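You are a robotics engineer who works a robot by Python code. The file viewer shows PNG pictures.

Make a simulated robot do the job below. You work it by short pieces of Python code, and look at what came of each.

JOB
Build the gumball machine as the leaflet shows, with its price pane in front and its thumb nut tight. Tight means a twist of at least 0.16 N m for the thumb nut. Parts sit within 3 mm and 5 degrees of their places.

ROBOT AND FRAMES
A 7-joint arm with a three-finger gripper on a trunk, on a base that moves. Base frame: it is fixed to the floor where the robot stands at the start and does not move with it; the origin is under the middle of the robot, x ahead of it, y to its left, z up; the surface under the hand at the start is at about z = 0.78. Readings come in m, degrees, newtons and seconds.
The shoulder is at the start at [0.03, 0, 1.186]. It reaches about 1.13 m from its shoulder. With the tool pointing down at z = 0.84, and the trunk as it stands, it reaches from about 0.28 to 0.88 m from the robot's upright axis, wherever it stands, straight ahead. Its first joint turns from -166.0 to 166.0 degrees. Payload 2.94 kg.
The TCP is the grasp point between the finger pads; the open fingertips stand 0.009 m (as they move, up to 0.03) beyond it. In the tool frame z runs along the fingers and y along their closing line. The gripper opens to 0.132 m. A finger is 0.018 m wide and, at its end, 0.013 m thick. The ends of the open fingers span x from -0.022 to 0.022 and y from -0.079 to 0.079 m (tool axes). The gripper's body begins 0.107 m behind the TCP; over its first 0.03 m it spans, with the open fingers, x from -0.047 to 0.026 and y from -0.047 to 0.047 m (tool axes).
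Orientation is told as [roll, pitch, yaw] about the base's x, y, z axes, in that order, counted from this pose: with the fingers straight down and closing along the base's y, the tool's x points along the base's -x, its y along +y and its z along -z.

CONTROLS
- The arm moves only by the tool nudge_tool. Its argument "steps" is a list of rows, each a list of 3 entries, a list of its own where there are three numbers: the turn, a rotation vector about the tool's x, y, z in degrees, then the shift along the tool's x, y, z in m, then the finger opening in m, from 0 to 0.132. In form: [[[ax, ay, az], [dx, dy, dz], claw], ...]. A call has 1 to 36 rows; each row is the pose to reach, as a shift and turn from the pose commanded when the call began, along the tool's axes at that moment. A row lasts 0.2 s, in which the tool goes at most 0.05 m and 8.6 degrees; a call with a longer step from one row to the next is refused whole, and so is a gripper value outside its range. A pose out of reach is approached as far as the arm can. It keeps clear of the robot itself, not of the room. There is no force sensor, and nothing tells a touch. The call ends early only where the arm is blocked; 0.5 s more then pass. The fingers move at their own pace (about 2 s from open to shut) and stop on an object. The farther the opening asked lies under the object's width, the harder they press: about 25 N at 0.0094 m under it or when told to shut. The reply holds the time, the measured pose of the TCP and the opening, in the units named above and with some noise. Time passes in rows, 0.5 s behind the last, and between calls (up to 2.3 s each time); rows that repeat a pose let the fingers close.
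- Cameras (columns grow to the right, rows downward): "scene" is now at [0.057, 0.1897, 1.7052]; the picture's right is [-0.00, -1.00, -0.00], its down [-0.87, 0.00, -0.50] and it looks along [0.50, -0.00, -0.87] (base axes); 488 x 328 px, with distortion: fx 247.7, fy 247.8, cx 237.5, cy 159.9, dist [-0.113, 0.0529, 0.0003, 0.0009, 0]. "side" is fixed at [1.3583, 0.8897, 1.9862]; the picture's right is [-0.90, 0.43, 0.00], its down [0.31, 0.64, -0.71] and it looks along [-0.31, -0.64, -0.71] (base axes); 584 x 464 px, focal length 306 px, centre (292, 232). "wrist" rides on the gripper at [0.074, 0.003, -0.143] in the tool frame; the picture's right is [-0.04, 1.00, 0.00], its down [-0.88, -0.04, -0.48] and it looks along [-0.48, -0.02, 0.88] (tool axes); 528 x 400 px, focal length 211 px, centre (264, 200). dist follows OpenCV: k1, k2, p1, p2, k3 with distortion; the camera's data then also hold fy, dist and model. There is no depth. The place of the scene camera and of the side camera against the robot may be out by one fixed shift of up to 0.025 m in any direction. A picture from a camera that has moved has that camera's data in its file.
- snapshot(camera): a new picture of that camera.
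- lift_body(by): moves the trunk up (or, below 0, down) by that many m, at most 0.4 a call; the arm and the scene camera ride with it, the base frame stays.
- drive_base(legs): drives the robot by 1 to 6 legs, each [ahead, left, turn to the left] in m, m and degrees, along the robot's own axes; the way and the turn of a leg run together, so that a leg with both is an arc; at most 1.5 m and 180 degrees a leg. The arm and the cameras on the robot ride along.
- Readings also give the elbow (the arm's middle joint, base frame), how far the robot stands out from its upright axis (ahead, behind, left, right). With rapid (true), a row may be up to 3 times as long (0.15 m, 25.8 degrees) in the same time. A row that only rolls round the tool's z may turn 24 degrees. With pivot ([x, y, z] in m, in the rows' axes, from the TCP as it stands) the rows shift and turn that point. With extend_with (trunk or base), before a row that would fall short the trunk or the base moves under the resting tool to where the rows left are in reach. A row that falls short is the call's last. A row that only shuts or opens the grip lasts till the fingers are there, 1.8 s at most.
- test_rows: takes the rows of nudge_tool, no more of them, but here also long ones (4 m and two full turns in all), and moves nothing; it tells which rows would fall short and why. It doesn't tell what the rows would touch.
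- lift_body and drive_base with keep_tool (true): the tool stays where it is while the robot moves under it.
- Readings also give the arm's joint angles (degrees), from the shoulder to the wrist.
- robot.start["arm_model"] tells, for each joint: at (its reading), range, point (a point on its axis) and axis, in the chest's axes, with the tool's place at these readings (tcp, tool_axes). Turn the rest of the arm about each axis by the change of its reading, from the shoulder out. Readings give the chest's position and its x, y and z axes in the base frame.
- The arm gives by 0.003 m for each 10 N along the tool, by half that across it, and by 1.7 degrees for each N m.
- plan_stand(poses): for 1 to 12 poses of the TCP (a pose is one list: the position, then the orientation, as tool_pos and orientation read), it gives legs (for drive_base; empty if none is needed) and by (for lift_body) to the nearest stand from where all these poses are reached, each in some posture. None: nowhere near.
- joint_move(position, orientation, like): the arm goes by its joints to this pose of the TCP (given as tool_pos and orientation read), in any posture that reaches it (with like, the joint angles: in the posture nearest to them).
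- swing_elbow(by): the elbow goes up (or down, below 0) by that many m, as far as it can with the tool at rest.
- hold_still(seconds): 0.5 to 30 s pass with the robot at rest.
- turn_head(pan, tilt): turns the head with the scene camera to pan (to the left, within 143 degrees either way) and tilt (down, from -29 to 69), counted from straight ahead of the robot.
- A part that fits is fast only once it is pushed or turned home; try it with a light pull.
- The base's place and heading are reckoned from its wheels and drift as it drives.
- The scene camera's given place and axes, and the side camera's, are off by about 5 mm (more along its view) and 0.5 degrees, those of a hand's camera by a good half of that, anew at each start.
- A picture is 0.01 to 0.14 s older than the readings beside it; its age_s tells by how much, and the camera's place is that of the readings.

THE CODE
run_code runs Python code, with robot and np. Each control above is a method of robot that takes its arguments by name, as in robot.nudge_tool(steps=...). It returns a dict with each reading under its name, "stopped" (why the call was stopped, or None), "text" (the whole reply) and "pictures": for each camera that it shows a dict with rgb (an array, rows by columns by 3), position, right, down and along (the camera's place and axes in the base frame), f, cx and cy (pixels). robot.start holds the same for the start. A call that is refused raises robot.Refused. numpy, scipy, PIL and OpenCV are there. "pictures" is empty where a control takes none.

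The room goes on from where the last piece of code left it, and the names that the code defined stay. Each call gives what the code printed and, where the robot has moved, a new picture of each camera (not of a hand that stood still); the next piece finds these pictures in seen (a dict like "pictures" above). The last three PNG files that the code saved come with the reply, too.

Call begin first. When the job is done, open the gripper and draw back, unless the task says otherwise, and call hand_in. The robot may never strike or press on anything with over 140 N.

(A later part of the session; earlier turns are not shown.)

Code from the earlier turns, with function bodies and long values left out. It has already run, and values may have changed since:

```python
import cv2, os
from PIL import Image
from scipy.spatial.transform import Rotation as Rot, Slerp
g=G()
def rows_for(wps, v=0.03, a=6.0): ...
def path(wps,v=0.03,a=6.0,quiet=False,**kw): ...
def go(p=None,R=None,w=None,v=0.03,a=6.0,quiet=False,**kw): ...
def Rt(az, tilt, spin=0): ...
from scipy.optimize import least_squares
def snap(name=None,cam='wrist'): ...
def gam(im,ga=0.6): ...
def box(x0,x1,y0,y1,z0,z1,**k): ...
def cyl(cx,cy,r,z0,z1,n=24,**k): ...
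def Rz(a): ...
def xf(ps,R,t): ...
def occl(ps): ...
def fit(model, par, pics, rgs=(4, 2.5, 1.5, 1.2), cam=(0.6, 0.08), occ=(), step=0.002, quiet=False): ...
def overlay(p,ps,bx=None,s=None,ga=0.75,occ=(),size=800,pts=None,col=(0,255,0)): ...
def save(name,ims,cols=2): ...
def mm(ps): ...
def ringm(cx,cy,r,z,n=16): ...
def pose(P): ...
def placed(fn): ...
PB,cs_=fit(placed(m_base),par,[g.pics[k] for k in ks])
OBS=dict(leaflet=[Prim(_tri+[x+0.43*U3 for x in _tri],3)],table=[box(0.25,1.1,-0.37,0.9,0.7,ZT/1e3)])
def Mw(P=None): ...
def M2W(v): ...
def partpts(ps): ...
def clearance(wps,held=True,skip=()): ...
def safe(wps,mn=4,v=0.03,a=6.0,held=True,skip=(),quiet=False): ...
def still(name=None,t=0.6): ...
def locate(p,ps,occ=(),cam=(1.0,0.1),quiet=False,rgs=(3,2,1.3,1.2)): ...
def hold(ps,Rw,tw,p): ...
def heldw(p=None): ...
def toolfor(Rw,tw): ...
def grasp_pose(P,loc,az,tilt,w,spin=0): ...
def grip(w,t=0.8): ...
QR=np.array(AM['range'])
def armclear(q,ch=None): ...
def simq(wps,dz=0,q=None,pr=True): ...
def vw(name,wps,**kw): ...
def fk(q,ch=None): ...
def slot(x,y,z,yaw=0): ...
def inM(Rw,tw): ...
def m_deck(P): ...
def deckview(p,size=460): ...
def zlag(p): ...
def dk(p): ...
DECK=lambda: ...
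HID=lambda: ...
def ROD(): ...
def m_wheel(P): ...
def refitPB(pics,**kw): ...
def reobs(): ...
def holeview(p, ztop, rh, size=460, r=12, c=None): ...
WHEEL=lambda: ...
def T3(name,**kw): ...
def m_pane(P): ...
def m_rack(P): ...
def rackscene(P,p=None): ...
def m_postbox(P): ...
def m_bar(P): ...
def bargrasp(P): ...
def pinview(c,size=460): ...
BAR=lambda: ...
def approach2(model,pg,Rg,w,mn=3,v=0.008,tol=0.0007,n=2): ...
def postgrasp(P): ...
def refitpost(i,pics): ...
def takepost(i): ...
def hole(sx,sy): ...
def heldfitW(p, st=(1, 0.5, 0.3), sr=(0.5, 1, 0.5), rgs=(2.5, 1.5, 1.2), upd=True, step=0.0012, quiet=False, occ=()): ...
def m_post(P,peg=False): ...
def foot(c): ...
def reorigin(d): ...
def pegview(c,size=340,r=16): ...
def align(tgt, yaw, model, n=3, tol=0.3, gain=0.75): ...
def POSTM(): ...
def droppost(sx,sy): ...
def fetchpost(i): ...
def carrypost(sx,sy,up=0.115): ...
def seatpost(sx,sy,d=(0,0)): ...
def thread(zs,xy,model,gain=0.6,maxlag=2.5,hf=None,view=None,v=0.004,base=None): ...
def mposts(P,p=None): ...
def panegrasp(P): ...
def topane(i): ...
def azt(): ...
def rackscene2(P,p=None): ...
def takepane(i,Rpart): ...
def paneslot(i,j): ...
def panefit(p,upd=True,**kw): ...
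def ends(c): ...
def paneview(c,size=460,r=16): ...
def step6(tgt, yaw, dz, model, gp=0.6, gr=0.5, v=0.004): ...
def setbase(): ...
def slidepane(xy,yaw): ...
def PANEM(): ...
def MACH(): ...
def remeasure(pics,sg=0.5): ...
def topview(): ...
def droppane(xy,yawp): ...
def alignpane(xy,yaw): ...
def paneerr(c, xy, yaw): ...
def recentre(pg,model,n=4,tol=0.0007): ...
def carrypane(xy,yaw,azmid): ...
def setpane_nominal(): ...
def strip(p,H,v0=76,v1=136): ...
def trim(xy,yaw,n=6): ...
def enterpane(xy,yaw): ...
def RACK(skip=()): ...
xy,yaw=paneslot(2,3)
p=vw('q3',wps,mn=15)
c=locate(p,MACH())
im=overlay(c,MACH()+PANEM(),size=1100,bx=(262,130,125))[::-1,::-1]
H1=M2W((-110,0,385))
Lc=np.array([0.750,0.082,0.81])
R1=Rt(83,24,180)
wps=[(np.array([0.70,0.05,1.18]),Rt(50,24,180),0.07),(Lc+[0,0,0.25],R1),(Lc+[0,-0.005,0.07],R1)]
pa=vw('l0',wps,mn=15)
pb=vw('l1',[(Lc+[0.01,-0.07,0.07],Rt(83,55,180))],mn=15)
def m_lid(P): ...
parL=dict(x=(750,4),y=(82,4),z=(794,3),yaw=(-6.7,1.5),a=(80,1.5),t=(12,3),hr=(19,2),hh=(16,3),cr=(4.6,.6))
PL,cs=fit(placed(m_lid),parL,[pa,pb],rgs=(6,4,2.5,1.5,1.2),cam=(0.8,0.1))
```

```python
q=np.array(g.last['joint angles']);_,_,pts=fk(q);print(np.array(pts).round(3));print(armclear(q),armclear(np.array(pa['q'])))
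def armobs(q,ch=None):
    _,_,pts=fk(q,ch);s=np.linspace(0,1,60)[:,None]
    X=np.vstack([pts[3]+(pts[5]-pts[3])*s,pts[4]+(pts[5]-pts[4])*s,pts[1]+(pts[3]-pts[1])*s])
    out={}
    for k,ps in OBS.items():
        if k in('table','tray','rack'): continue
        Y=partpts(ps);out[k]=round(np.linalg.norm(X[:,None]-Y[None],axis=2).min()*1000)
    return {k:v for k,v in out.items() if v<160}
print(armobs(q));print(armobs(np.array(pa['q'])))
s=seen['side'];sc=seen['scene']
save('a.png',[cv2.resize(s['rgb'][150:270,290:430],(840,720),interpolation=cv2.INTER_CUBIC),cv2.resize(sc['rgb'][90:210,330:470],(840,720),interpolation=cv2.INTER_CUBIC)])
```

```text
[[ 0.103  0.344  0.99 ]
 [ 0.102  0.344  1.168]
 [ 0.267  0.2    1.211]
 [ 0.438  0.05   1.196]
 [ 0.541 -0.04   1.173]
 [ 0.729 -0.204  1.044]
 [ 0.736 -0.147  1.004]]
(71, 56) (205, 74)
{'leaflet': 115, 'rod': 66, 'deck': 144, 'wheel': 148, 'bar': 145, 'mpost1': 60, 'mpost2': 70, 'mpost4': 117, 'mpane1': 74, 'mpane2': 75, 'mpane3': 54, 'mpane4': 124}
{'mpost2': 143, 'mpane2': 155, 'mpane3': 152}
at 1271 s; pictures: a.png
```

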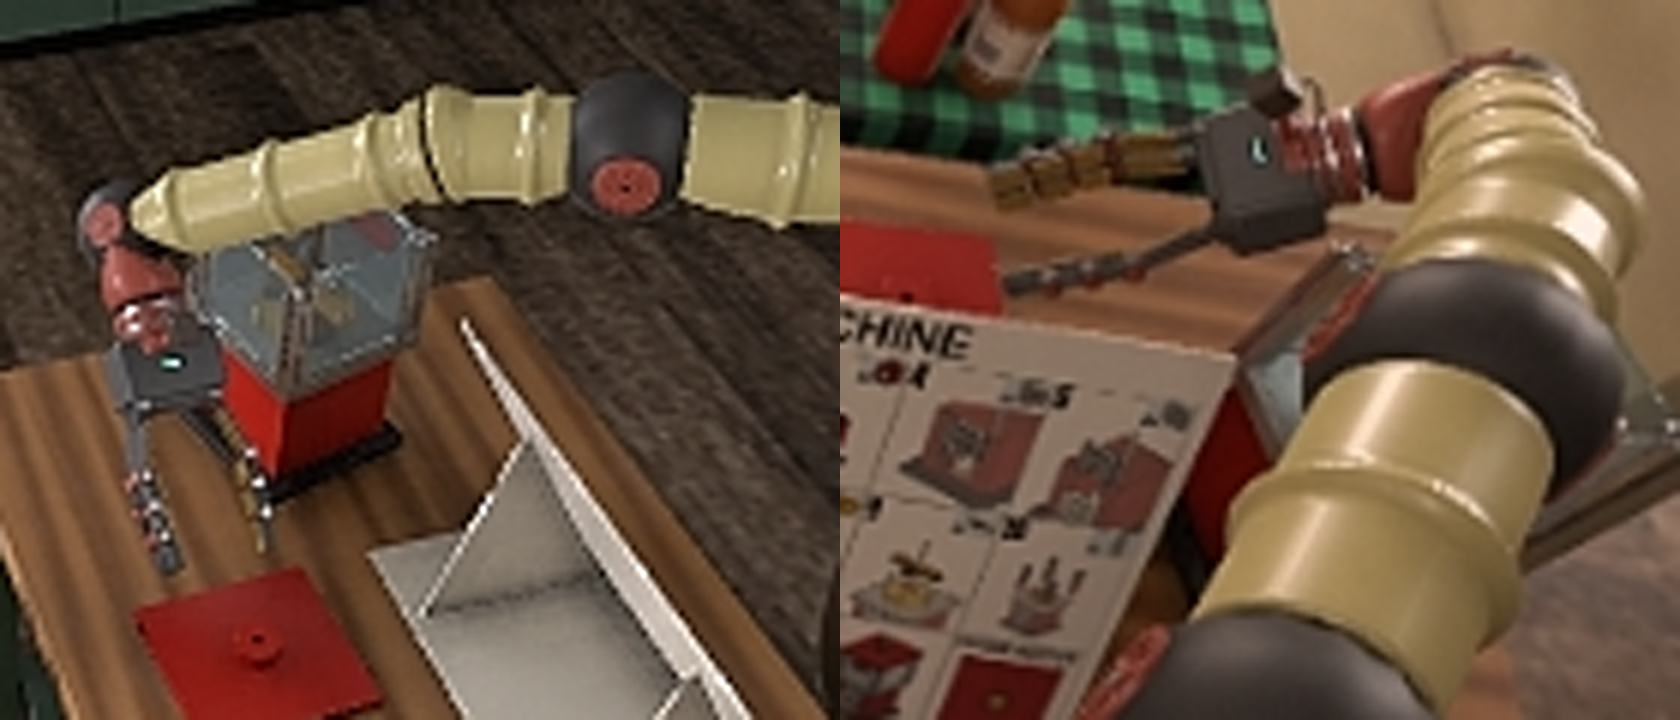

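```python
print('pose error',((np.array(g.last['tool_pos'])-g.pc)*1000).round(1))
path([(g.pc+[0,0.01,0.03],Rt(83,48,180)),(Lc+[0,-0.005,0.09],R1)],0.015,3.0,False)
_OP={}
def obspts():
    key=tuple((k,id(v)) for k,v in OBS.items())
    if _OP.get('key')!=key:
        from scipy.spatial import cKDTree
        _OP['key']=key;_OP['t']={k:cKDTree(partpts(ps)) for k,ps in OBS.items() if k not in('table','tray','rack')}
    return _OP['t']
def ik2(p,R,q0,q3,ch=None):
    q0=np.array(q0,float)
    def f(q):
        a,b,_=fk(q,ch);return np.r_[(a-p)*1000,Rot.from_matrix(b@R.T).as_rotvec(degrees=True)*3,(q-q0)*0.002,(q[2]-q3)*0.02]
    s=least_squares(f,np.clip(q0,QR[:,0]+1e-3,QR[:,1]-1e-3),bounds=(QR[:,0],QR[:,1]));return s.x
def forearm(wps):
    rows=rows_for(wps,0.06,12);s=np.linspace(0,1,50)[:,None];best=(999,None)
    for q3 in(10,35):
        q=np.array(g.last['joint angles'])
        for p_,R_,_ in rows:
            q=ik2(p_,R_,q,q3);pts=fk(q)[2];X=np.vstack([pts[3]+(pts[5]-pts[3])*s,pts[4]+(pts[5]-pts[4])*s])
            for k,t in obspts().items():
                d=t.query(X)[0].min()*1000
                if d<best[0]: best=(round(d),k)
    return best
_safe=safe
def safe(wps,mn=4,v=0.03,a=6.0,held=True,skip=(),quiet=False):
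    f_=forearm(wps)
    if f_[0]<110: print('forearm',f_)
    if f_[0]<75: raise RuntimeError('forearm')
    return _safe(wps,mn,v,a,held,skip,quiet)
PL.update(t=10.5);PL['z']=792.3
for azp in(83.7,60,40,20):
    R=Rt(azp,24,180);pt=np.array([.748,.082,.803])-R[:,2]*0.03
    print(azp,forearm([(g.pc+[0,0,0.05],R),(pt,R)]),clearance([(g.pc+[0,0,0.05],R),(pt,R,0.06)]))
```

```text
pose error [-1.9  0.5  2.1]
 pos [0.7476 0.076  0.9025] ori [0.6, 24.2, -96.6] w 0.0701 err mm [-2.4 -1.   2.5] deg [ 0.1 -0.6  0.2] q [31.7, 47.0, 17.6, 64.3, 25.1, 63.2, 51.7] stopped: None
83.7 (107, 'mpost2') {'table': np.float64(15.3)}
60 (82, 'mpost2') {'table': np.float64(15.3), 'mpost2': np.float64(22.4), 'mpane3': np.float64(28.7)}
40 (90, 'mpost2') {'table': np.float64(15.3), 'mpost2': np.float64(24.6)}
20 (82, 'leaflet') {'leaflet': np.float64(19.3), 'table': np.float64(15.3)}
at 1275 s; pictures: scene, wrist, side
```

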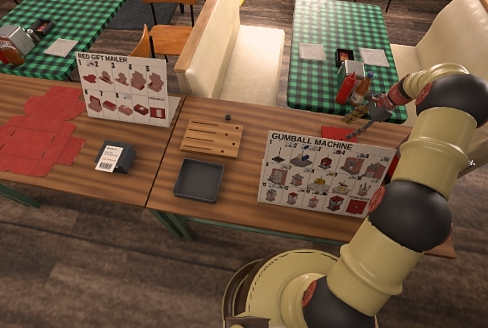

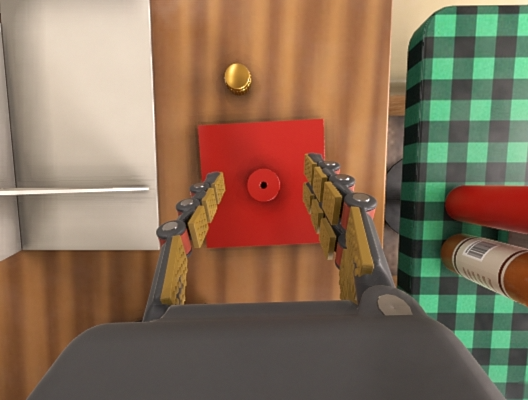

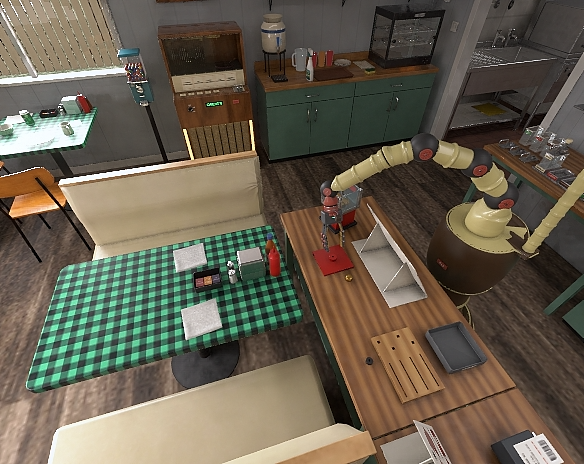

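```python
pl2=snap('l2')
R2=Rt(PB['yaw'],24,180)
wps=[(Lc+[0,0,0.28],R1),(np.array([0.68,0.0,1.17]),Rt(45,24,180),0.11),(M2W((-5,0,345)),R2),(M2W((-5,0,325)),R2)]
p=vw('l3',wps,mn=12);c=locate(p,MACH());print('rot vs reading',Rot.from_matrix(c['tR']@p['tR'].T).as_rotvec(degrees=True).round(2))
cs=remeasure([p]);save('a.png',[overlay(cs[0],POSTM()+PANEM()+DECK()+WHEEL()+BAR(),size=1000)])
```

```text
l3 [56.3, 19.3, 16.9, 83.4, 27.8, 51.4, 102.4]
fit n=1364 med=0.27 
 located: vs reading [-0.17  0.48  0.77] vs cmd [-2.9  -1.49  2.64] [-0.04 -0.47  0.33]
rot vs reading [-0.03  0.    0.14]
fit n=1318 med=0.26 x0=66.19(0.24) y0=-65.74(0.23) w0=0.05(0.70) x1=65.90(0.24) y1=66.70(0.24) w1=-1.70(0.65) x2=-65.87(0.25) y2=-65.94(0.24) w2=-0.09(0.63) x3=-65.60(0.24) y3=65.86(0.25) w3=-0.70(0.67)
at 1281 s; pictures: scene, wrist, side, a.png
```

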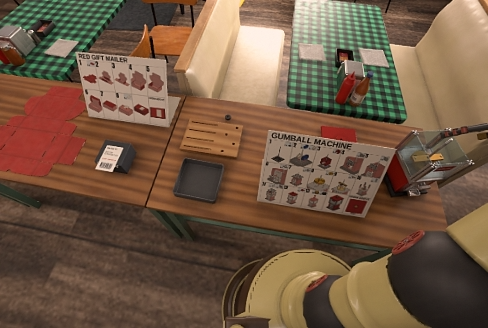

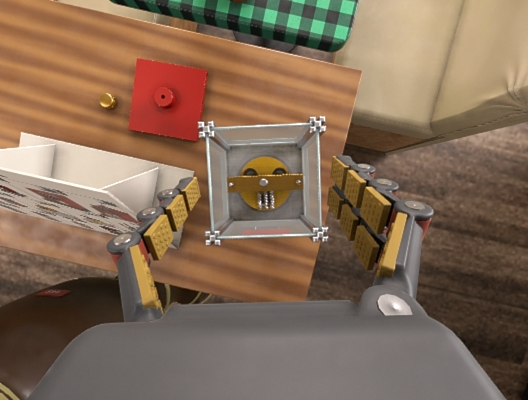

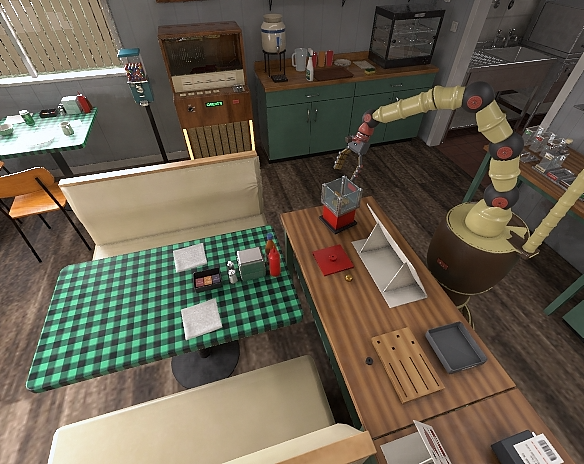

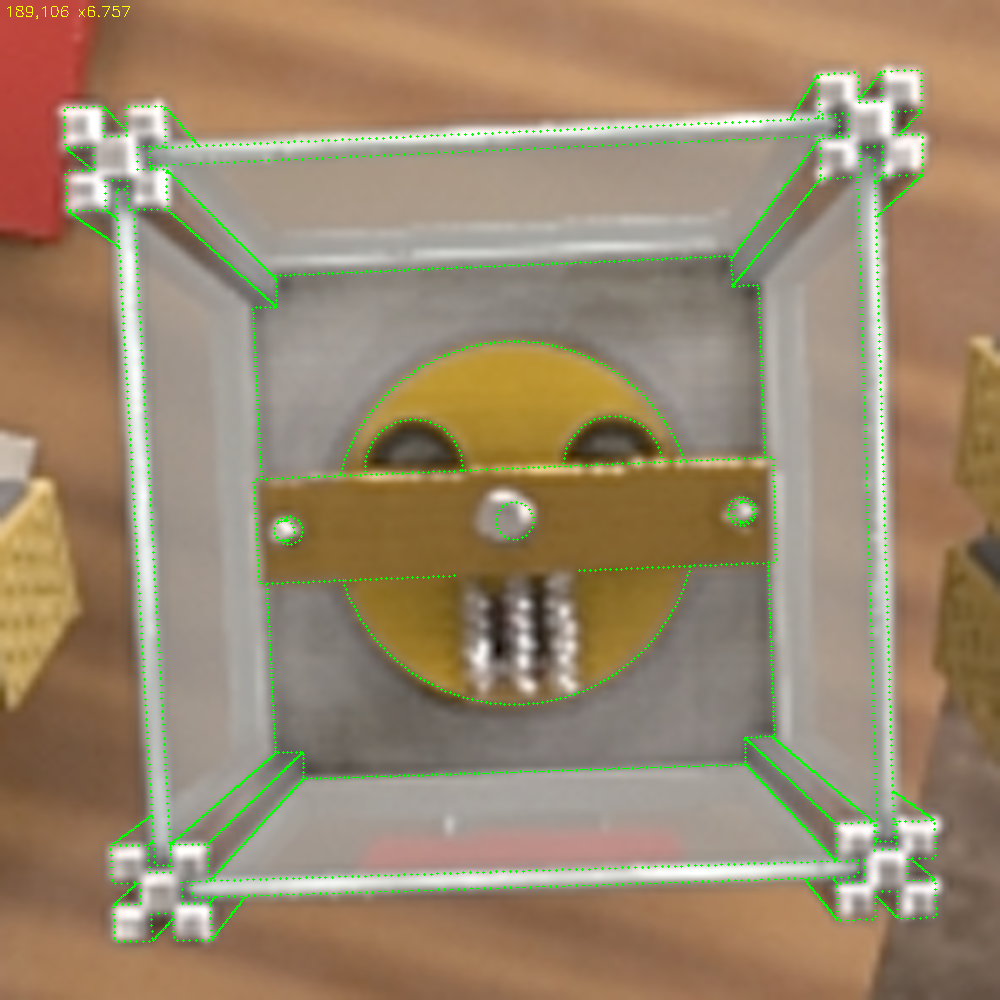

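```python
def m_lid(P):
    return [box(-P['a'],P['a'],-P['a'],P['a'],-P['t'],0,skip=P.get('sk','bv')),cyl(0,0,P['hr'],0,P['hh'],32),ringm(0,0,P['cr'],P['hh']+.12,12)]
parL=dict(x=(748,2),y=(82,2),z=(792,2),yaw=(-6.3,1),a=(80,1),t=(10.5,0),hr=(20,1),hh=(17,2),cr=(4.5,.5))
PL,cs=fit(placed(m_lid),parL,[g.pics[k] for k in('l0','l1','l2','l3','t7')],rgs=(3,2.5,1.5,1.2),cam=(0.8,0.1),occ=occl(POSTM()))
pg,Rg=grasp_pose(PL,(0,7.3,2.0+22*np.sin(np.radians(24))),90,24,0.040,180)
OBS['lid']=placed(m_lid)(PL)[:2]
wps=[(M2W((0,0,375)),R2,0.062),(np.array([0.70,0.02,1.17]),Rt(50,24,180)),(pg+[0,0,0.25],Rg),(pg+[0,0,0.05],Rg)]
safe(wps,mn=10,quiet=True)
LIDW=lambda: placed(m_lid)(PL)
c=approach2(LIDW,pg+[0,0,0.02],Rg,0.062,n=1,mn=1)
c=approach2(LIDW,pg+(g.pc-pg-[0,0,0.02]),Rg,0.062,n=0,mn=0.5,v=0.005);c=recentre(pg,LIDW,tol=0.0009)
save('a.png',[overlay(c,LIDW(),size=900,bx=(264,190,120))])
```

```text
fit n=1663 med=0.19 x=748.07(0.47) y=82.12(0.49) z=791.22(0.77) yaw=-6.24(0.08) a=80.11(0.18) hr=20.03(0.08) hh=17.25(0.29) cr=4.23(0.16)
 grasp err [-0.5  2.   2.8] reading [-0.4  2.8  3.8] [ 0.06 -0.39 -0.03]
 grasp err [-0.4  0.1  0.9] reading [-0.5  1.1  1.5] [ 0.09 -0.45 -0.05]
forearm (109, 'mpost2')
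{'table': np.float64(12.4), 'lid': np.float64(0.2)}
Traceback (most recent call last):
  File "code187", line 11, in <module>
    c=approach2(LIDW,pg+(g.pc-pg-[0,0,0.02]),Rg,0.062,n=0,mn=0.5,v=0.005);c=recentre(pg,LIDW,tol=0.0009)
  File "code149", line 2, in approach2
    safe([(pg,Rg,w)],v=v,mn=mn,quiet=True)
    ~~~~^^^^^^^^^^^^^^^^^^^^^^^^^^^^^^^^^^
  File "code185", line 30, in safe
    return _safe(wps,mn,v,a,held,skip,quiet)
  File "code26", line 50, in safe
    if (c and min(c.values())<mn) or 'every row' not in t: print(c);raise RuntimeError('not safe')
                                                                    ^^^^^^^^^^^^^^^^^^^^^^^^^^^^^^
RuntimeError: not safe
at 1290 s; pictures: scene, wrist, side
```

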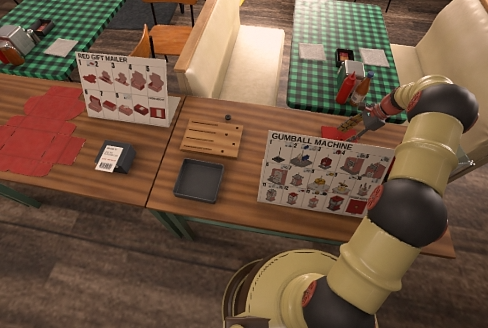

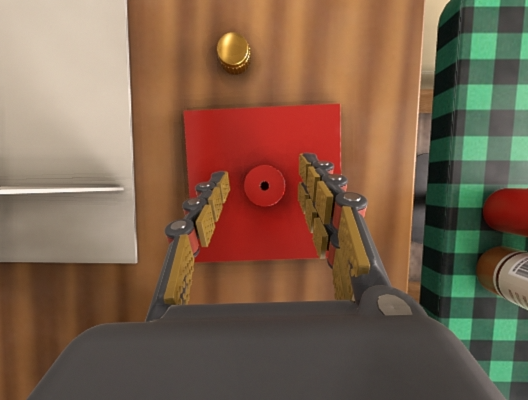

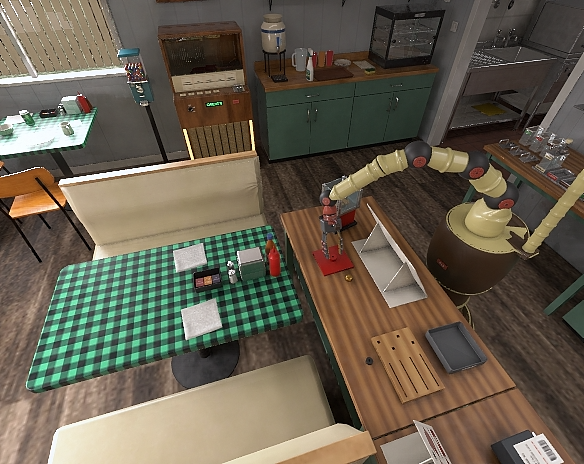

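```python
go(g.pc-[0,0,0.0198],v=0.005,quiet=True);c=recentre(pg,LIDW,tol=0.0009)
grip(0.046,0.5);grip(0.028,1.0);p=snap();c=locate(p,LIDW())
hold(mm(m_lid(PL)),*pose(PL),dict(c,width=p['width']));OBS.pop('lid');g.Rpart=Rz(-90)
go(g.pc+[0,0,0.018],v=0.004);p=still(t=1.0);heldfitW(p,st=(1,1,1),sr=(1.5,1.5,1),upd=False)
p=still(t=1.5);heldfitW(p,st=(1,1,1),sr=(1.5,1.5,1))
Rw,tw=heldw(p);print(tw,Rot.from_matrix(Rw).as_euler('xyz',degrees=True),p['width'])
save('a.png',[overlay(p,xf(g.held['ps'],Rw,tw),size=900,bx=(264,190,120))])
```

```text
err [ 0.6 -0.   1.9]
 err [-0.3 -1.   0.9]
width 0.046
width 0.038
fit n=266 med=0.21 
 located: vs reading [ 1.04 -0.33 -0.49] vs cmd [0.14 0.6  4.04] [-0.28 -0.33  0.05]
 pos [0.7458 0.0762 0.8465] ori [0.2, 23.7, -96.2] w 0.038 err mm [-1.8  0.6  2. ] deg [-0.3 -0.1 -0. ] q [31.6, 50.6, 20.1, 61.6, 25.1, 60.1, 50.1] stopped: None
fit n=441 med=0.17 x=0.39(0.17) y=-0.08(0.13) z=-0.25(0.15) a=0.11(0.16) b=0.48(0.17) c=0.06(0.08)
fit n=440 med=0.15 x=0.36(0.17) y=-0.08(0.13) z=-0.24(0.15) a=0.10(0.16) b=0.45(0.16) c=0.05(0.08)
[0.7472 0.0823 0.8074] [ 0.0091  0.5333 -6.2718] 0.038
at 1300 s; pictures: scene, wrist, side, a.png
```

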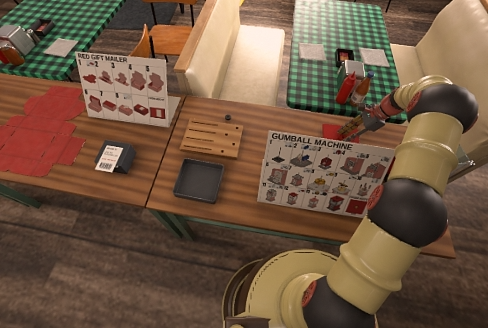

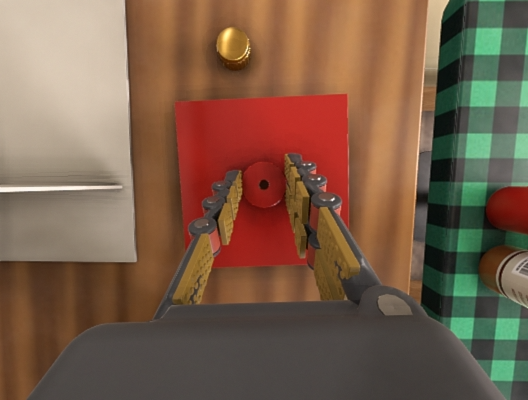

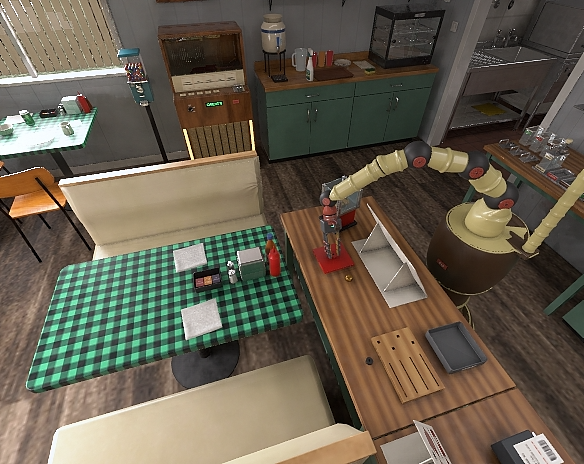

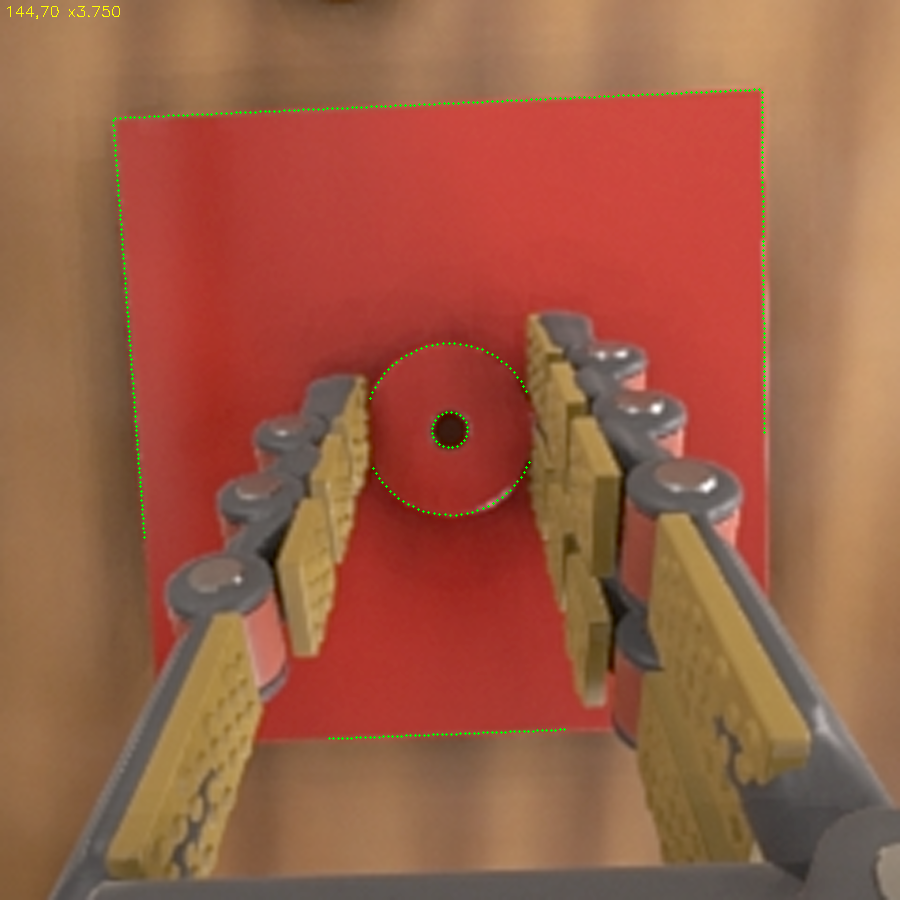

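```python
wps=[(g.pc+[0.005,0,0.33],g.Rc),(np.array([0.68,-0.03,1.185]),Rt(45,24,180)),slot(0,0,345,0.1),slot(0,0,308,0.1)]
p=vw('l4',wps,v=0.025,a=4,mn=10);heldfitW(p,st=(1,1,1),sr=(1.5,1.5,1))
save('a.png',[holeview(p,PL['hh'],4.4,700),overlay(p,xf(g.held['ps'],*heldw(p)),size=700,bx=(264,190,120))])
```

```text
l4 [55.9, 17.3, 17.3, 82.5, 26.0, 52.9, 104.3]
fit n=413 med=0.16 x=0.31(0.13) y=-0.01(0.20) z=-0.55(0.14) a=-0.14(0.19) b=0.60(0.15) c=0.06(0.08)
[ -1.53   1.99 308.3 ] [-0.18  0.55  0.43] cmd [  0.04  -0.07 307.45] 0.038
at 1308 s; pictures: scene, wrist, side, a.png
```

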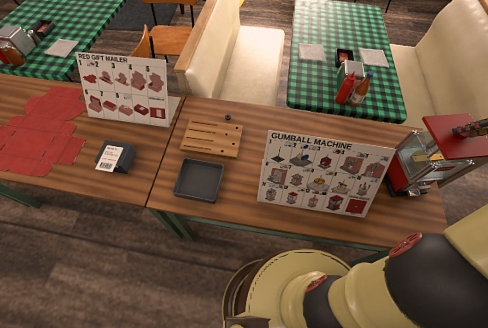

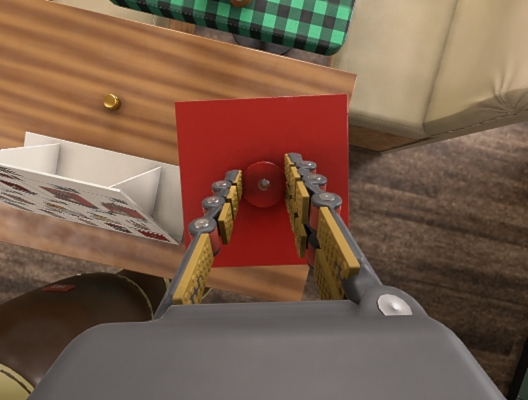

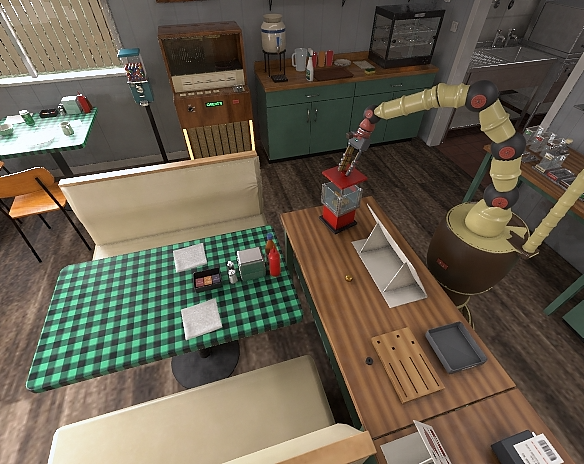

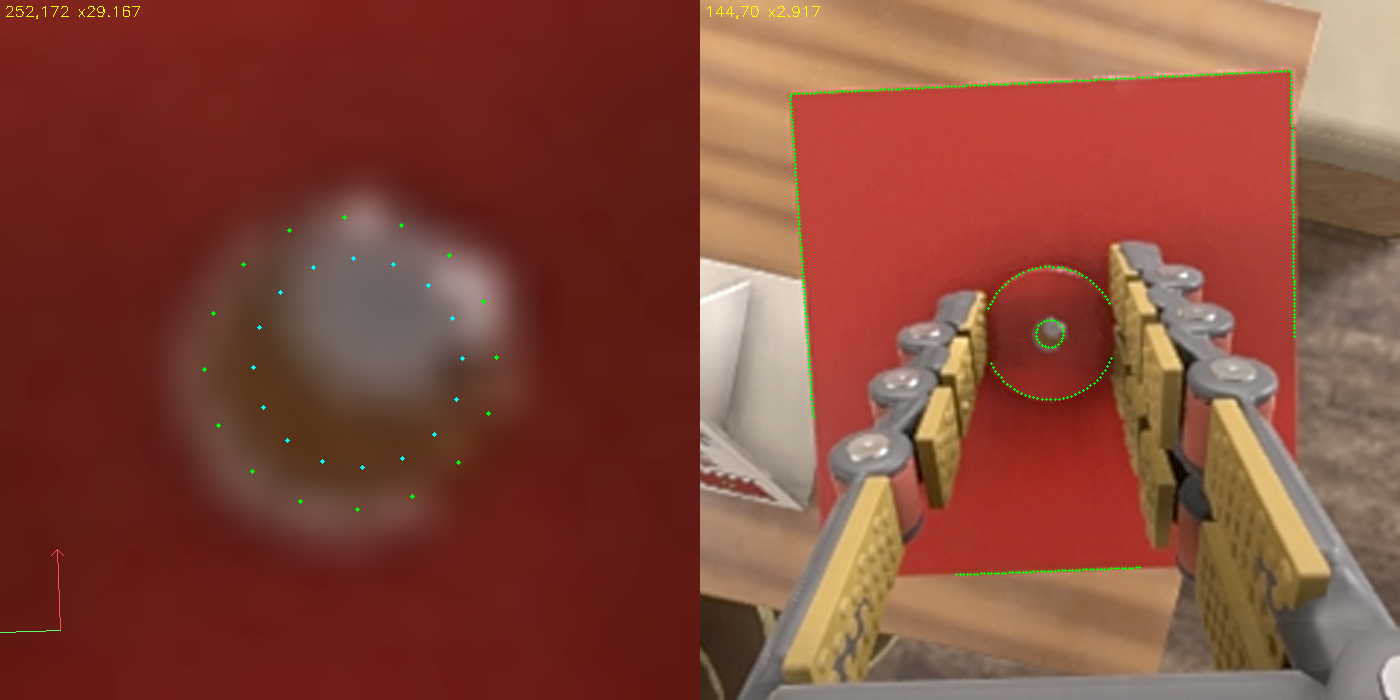

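```python
def rstep(d,yaw=None,gr=0.7,v=0.004):
    # step by d (machine mm); optionally turn the part toward level/yaw as the readings show it
    Rc_,tc_=heldw();Q=np.eye(3)
    if yaw is not None:
        R,_=heldw(g.p);rv=Rot.from_matrix(Mw()[0]@Rz(yaw)@g.Rpart@R.T).as_rotvec();Q=Rot.from_rotvec(gr*rv).as_matrix()
    go(*toolfor(Q@Rc_,tc_+Mw()[0]@np.array(d,float)*1e-3),v=v,quiet=True);g.p=still();return g.p
g.p=p
p=rstep((2.2,-1.1,-7),0.05);ims=[holeview(p,PL['hh'],4.4)];heldfitW(p,st=(1,1,1),sr=(1.5,1.5,1),upd=False)
p=rstep((0,0,-4));ims.append(holeview(p,PL['hh'],4.4))
save('a.png',ims)
```

```text
[  0.46   1.73 301.92] [-0.18  0.13 -0.16] cmd [  2.24  -1.17 300.45] 0.038
fit n=418 med=0.17 x=-0.05(0.14) y=0.11(0.19) z=-0.05(0.14) a=-0.09(0.18) b=-0.05(0.15) c=-0.02(0.08)
[  0.81   0.76 299.92] [-0.24  0.16 -0.17] cmd [  2.24  -1.17 296.45] 0.038
at 1311 s; pictures: scene, wrist, side, a.png
```

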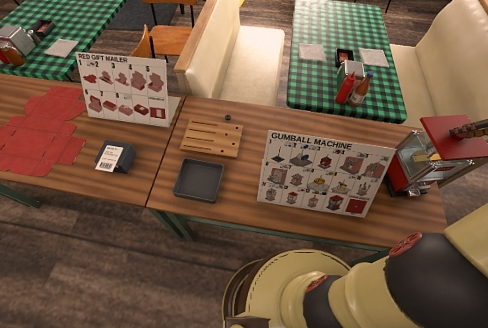

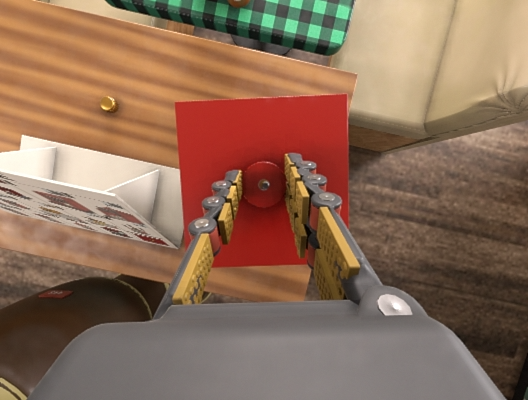

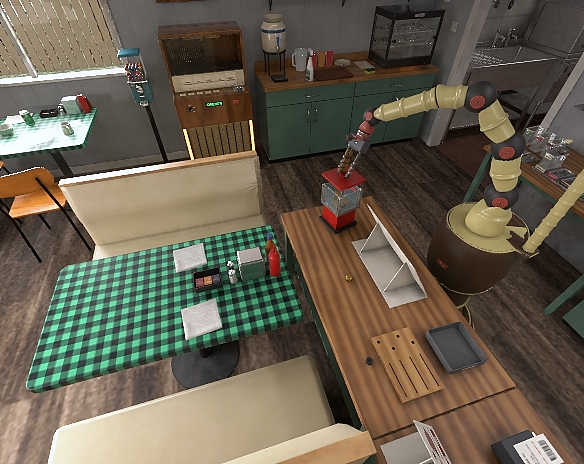

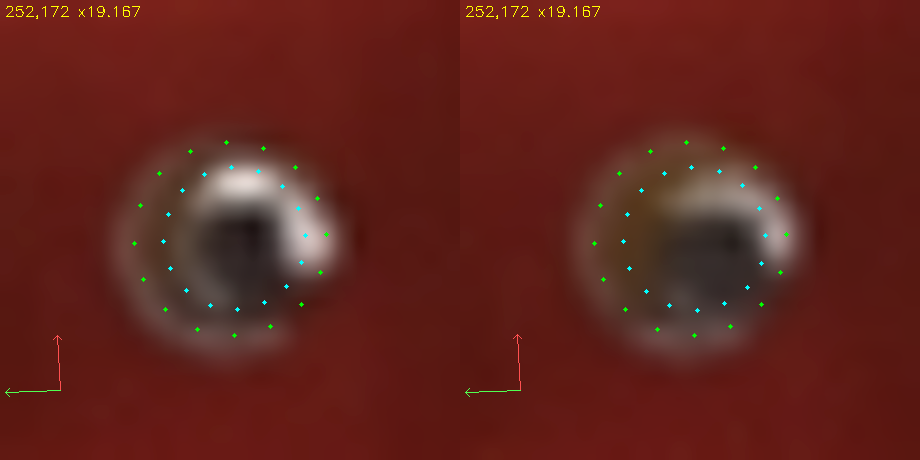

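```python
p=rstep((-0.8,-1.3,-1));ims=[holeview(p,PL['hh'],4.4)]
p=rstep((0,0,-2.5));ims.append(holeview(p,PL['hh'],4.4))
save('a.png',ims)
```

```text
[  0.13   0.01 297.22] [-0.16  0.22 -0.14] cmd [  1.44  -2.47 295.45] 0.038
[ -0.09  -1.63 295.12] [-0.18  0.17 -0.18] cmd [  1.44  -2.47 292.95] 0.038
at 1313 s; pictures: scene, wrist, side, a.png
```

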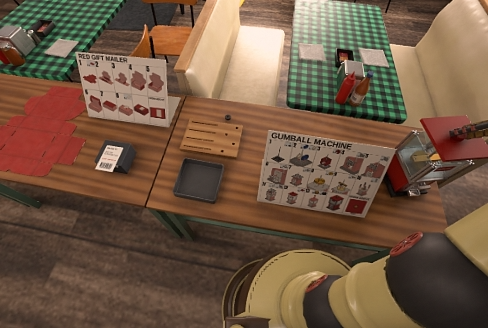

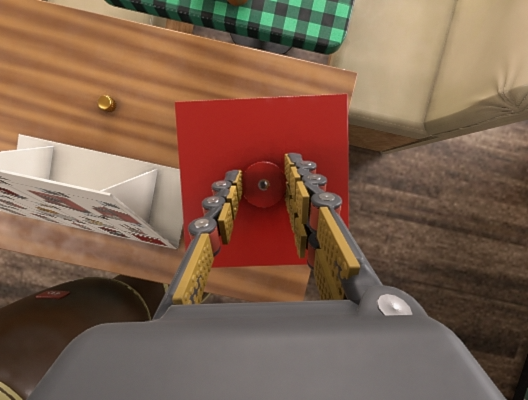

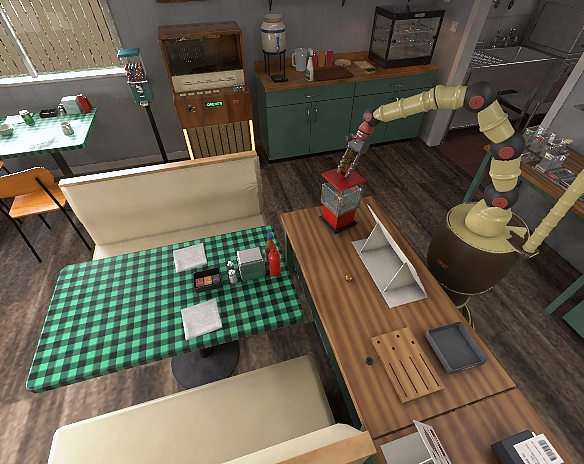

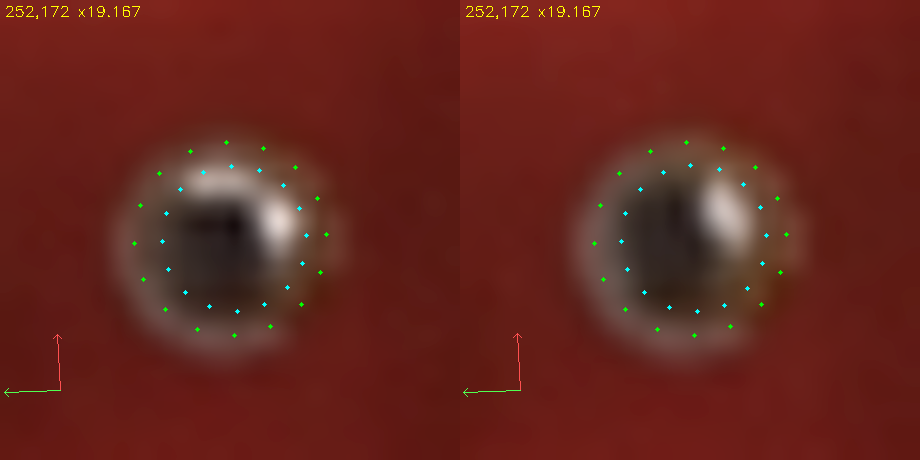

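```python
import inspect
print(PL)
p=snap('wrist')
holeview(p,PL['hh'],4.4)
print(zlag(p))
```

```text
{'x': np.float64(748.0707087202541), 'y': np.float64(82.1227525230396), 'z': np.float64(791.218888714976), 'yaw': np.float64(-6.235733711903992), 'a': np.float64(80.11398683071846), 't': 10.5, 'hr': np.float64(20.034673667594078), 'hh': np.float64(17.247202435453133), 'cr': np.float64(4.22999974920392)}
[ -0.09  -1.63 295.12] [-0.18  0.17 -0.18] cmd [  1.44  -2.47 292.95] 0.038
2.170000000000016
at 1313 s; pictures: none, as the robot has not moved
```

```python
p=rstep((0,0.7,-1.5),0.0)
a=holeview(p,PL['hh'],4.4);print(zlag(p))
p=rstep((0,0,-1.5))
b=holeview(p,PL['hh'],4.4);print(zlag(p))
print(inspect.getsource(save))
save(np.hstack([a,b]),'a.png')
```

```text
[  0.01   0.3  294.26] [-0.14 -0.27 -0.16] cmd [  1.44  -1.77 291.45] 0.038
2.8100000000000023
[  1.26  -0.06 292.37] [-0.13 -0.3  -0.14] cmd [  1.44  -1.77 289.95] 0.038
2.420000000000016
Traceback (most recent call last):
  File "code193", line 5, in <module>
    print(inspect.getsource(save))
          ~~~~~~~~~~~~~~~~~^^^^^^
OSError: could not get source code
at 1315 s; pictures: scene, wrist, side
```

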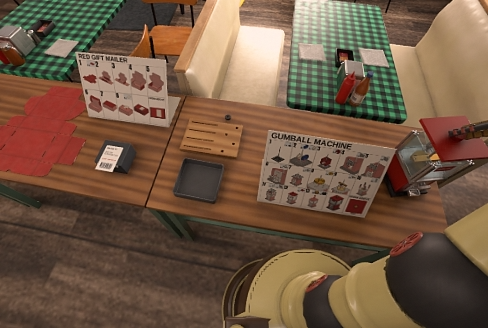

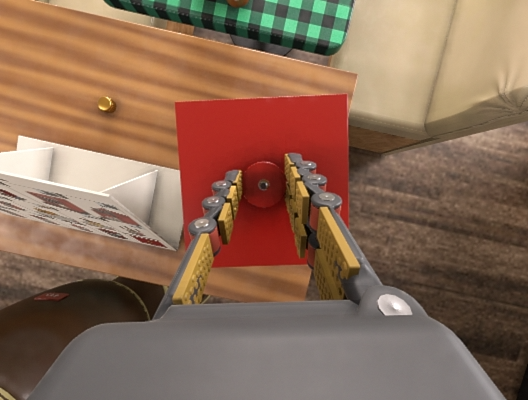

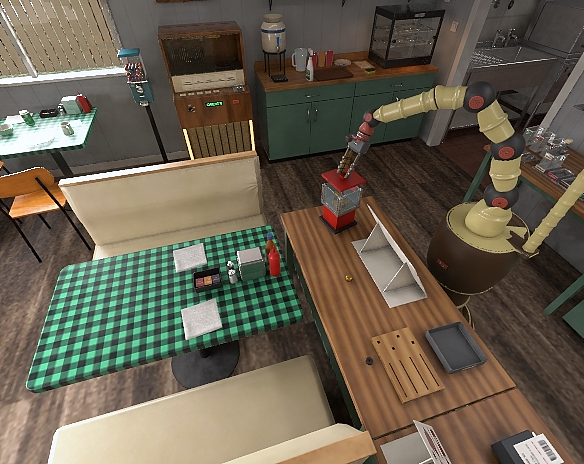

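```python
from PIL import Image
def sv(im,n='a.png'): Image.fromarray(np.ascontiguousarray(im).astype(np.uint8)).save(n)
sv(np.hstack([a,b]))
```

```text
at 1315 s; pictures: a.png
```

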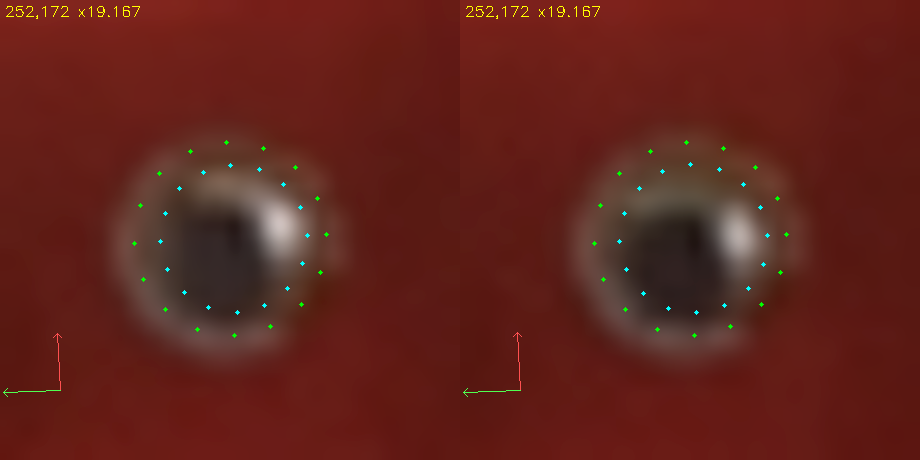

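```python
ims=[]
for d in [(-1.0,0,-1.5),(0,0,-2),(0,0,-2)]:
    p=rstep(d);ims.append(holeview(p,PL['hh'],4.4,size=400));print(zlag(p))
    if zlag(p)>4: break
sv(np.hstack(ims))
```

```text
[  0.86  -1.51 291.57] [-0.19 -0.32 -0.12] cmd [  0.44  -1.77 288.45] 0.038
3.1200000000000045
[ -0.96  -0.41 290.21] [-0.14 -0.33 -0.15] cmd [  0.44  -1.77 286.45] 0.038
3.759999999999991
[ -0.17  -1.25 288.11] [-0.11 -0.34 -0.15] cmd [  0.44  -1.77 284.45] 0.038
3.660000000000025
at 1319 s; pictures: scene, wrist, side, a.png
```

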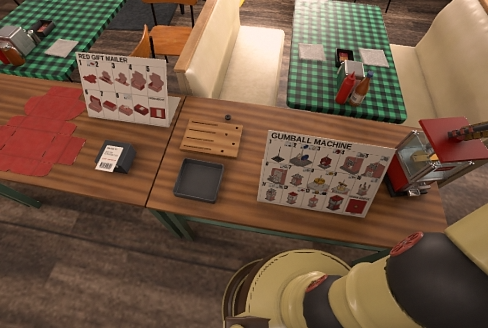

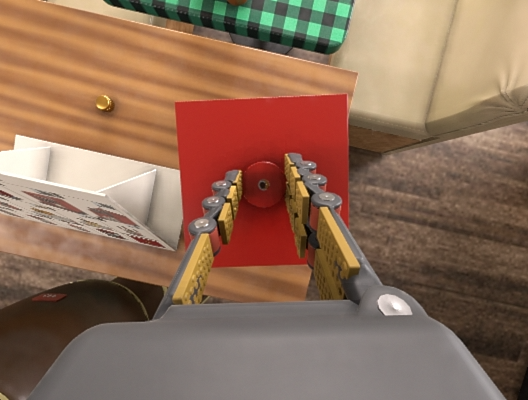

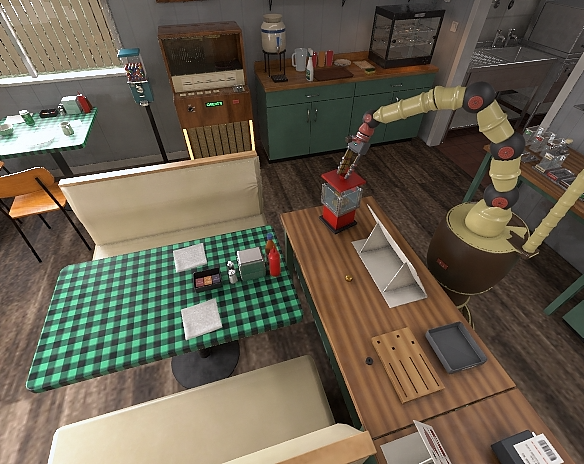

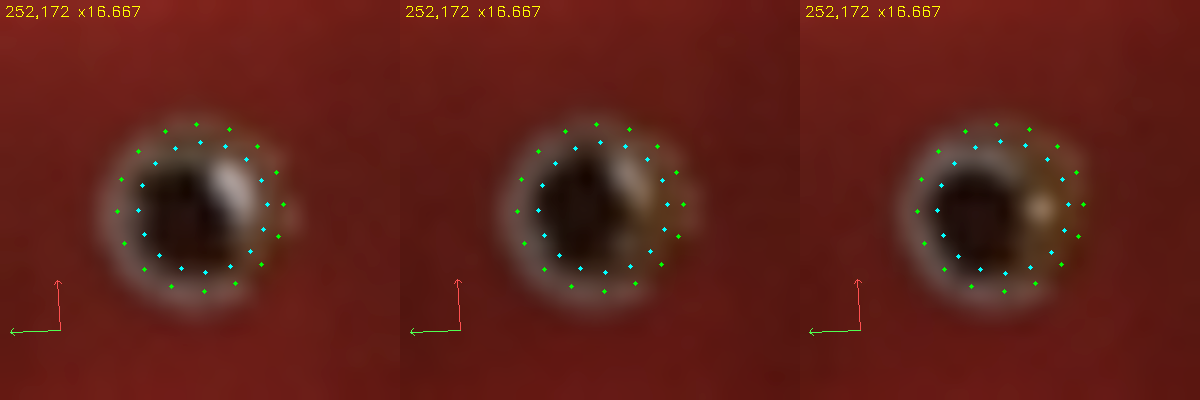

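```python
ims=[]
for d in [(0,0.9,-0.5),(0,0,-2),(0,0,-2)]:
    p=rstep(d);ims.append(holeview(p,PL['hh'],4.4,size=400));print(zlag(p))
    if zlag(p)>5: break
sv(np.hstack(ims))
```

```text
[ -0.61  -0.92 287.19] [-0.13 -0.29 -0.14] cmd [  0.44  -0.87 283.95] 0.038
3.240000000000009
[ -0.9   -0.24 285.23] [-0.12 -0.32 -0.12] cmd [  0.44  -0.87 281.95] 0.038
3.2800000000000296
[ -0.48   0.13 282.99] [-0.15 -0.34 -0.1 ] cmd [  0.44  -0.87 279.95] 0.038
3.0400000000000205
at 1322 s; pictures: scene, wrist, side, a.png
```

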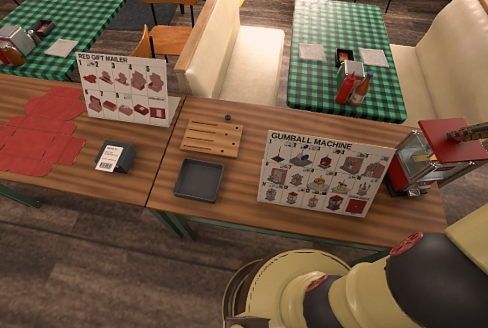

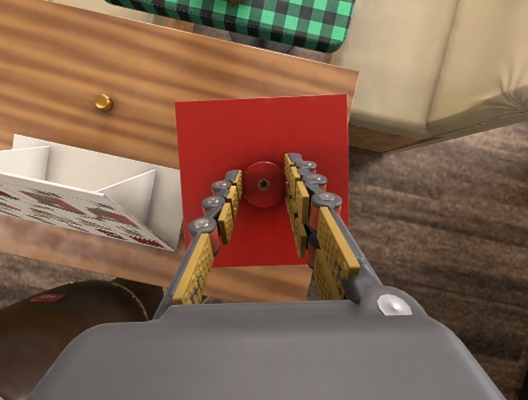

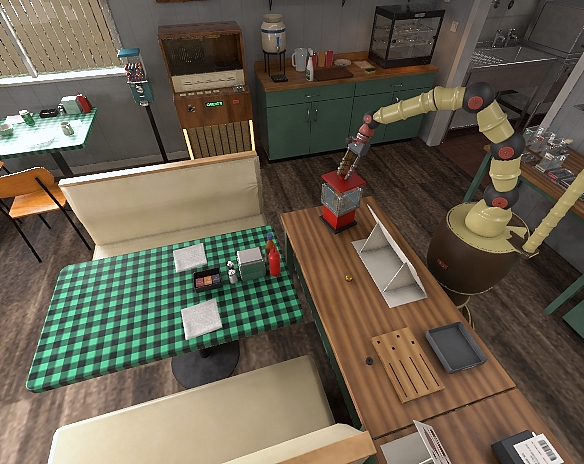

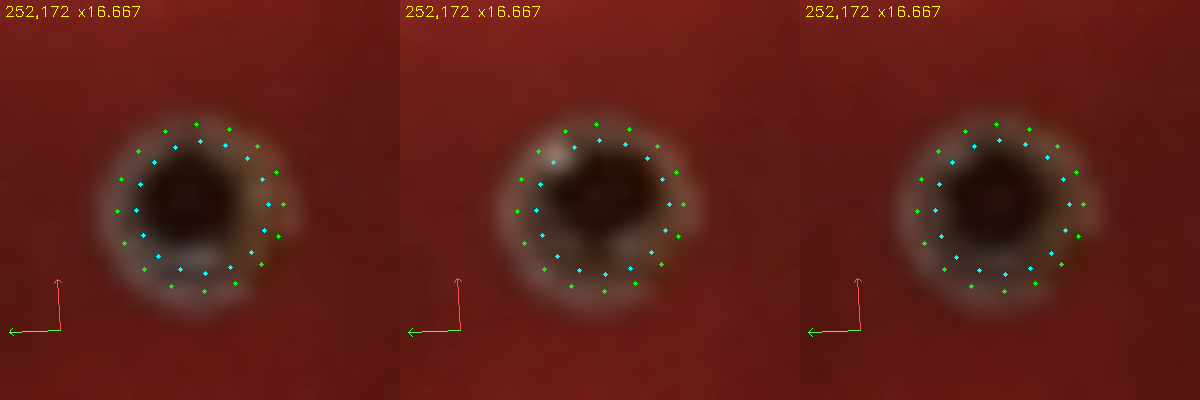

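```python
ims=[]
for d in [(0.4,0,-4),(0,0,-4),(0,0,-4)]:
    p=rstep(d);ims.append(holeview(p,PL['hh'],4.4,size=400));print(zlag(p))
    if zlag(p)>5: break
sv(np.hstack(ims))
```

```text
[ -0.08   0.12 279.07] [-0.13 -0.27 -0.13] cmd [  0.84  -0.87 275.95] 0.038
3.1200000000000045
[ -0.44   0.36 274.97] [-0.12 -0.25 -0.14] cmd [  0.84  -0.87 271.95] 0.038
3.0200000000000387
[  0.06   1.11 271.75] [-0.11 -0.26 -0.17] cmd [  0.84  -0.87 267.95] 0.038
3.8000000000000114
at 1326 s; pictures: scene, wrist, side, a.png
```

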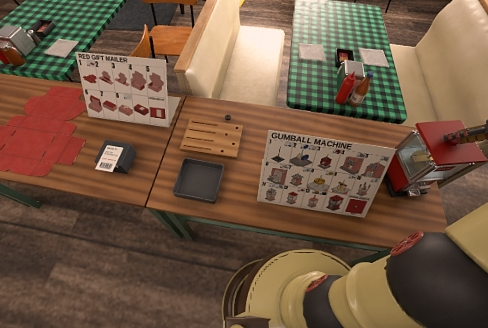

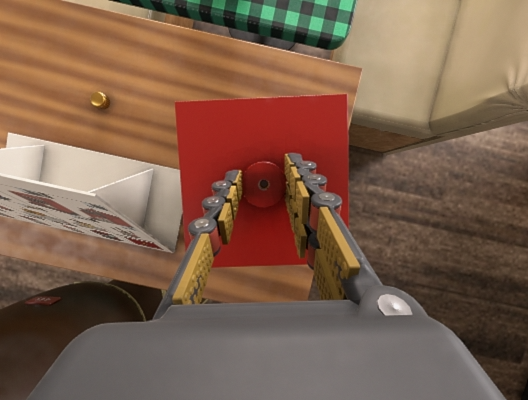

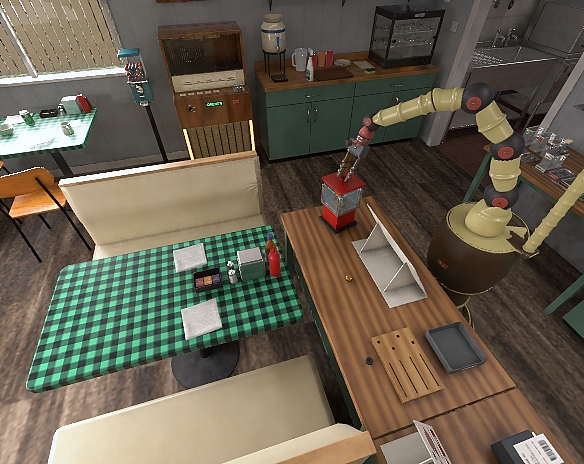

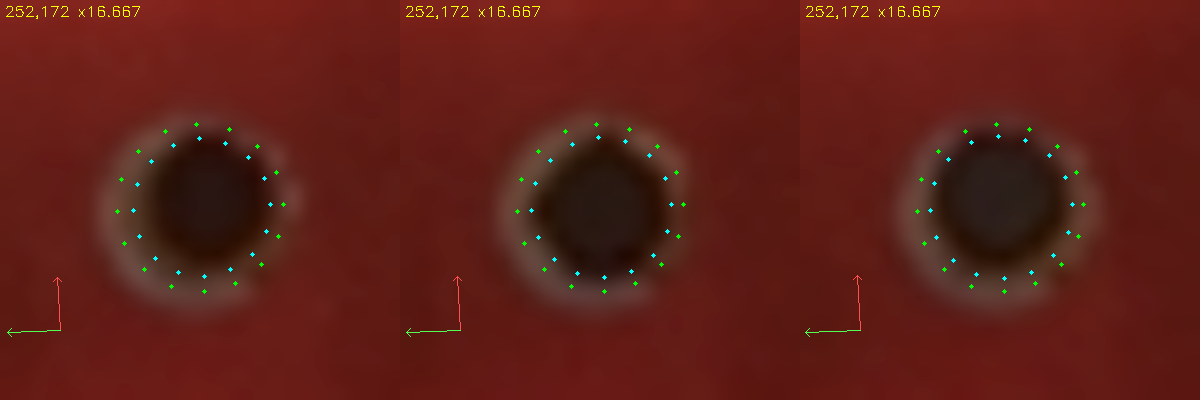

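```python
ims=[]
for d in [(0.3,-0.4,-2.5),(0,0,-2.5),(0,0,-2.5)]:
    p=rstep(d);ims.append(holeview(p,PL['hh'],4.4,size=400));print(zlag(p))
    if zlag(p)>5: break
sv(np.hstack(ims))
```

```text
[  0.36  -0.54 267.87] [-0.15 -0.29 -0.12] cmd [  1.14  -1.27 265.45] 0.038
2.420000000000016
[  0.08  -0.89 265.41] [-0.13 -0.31 -0.11] cmd [  1.14  -1.27 262.95] 0.038
2.4600000000000364
[ -0.17  -0.74 263.57] [-0.16 -0.25 -0.16] cmd [  1.14  -1.27 260.45] 0.038
3.1200000000000045
at 1329 s; pictures: scene, wrist, side, a.png
```

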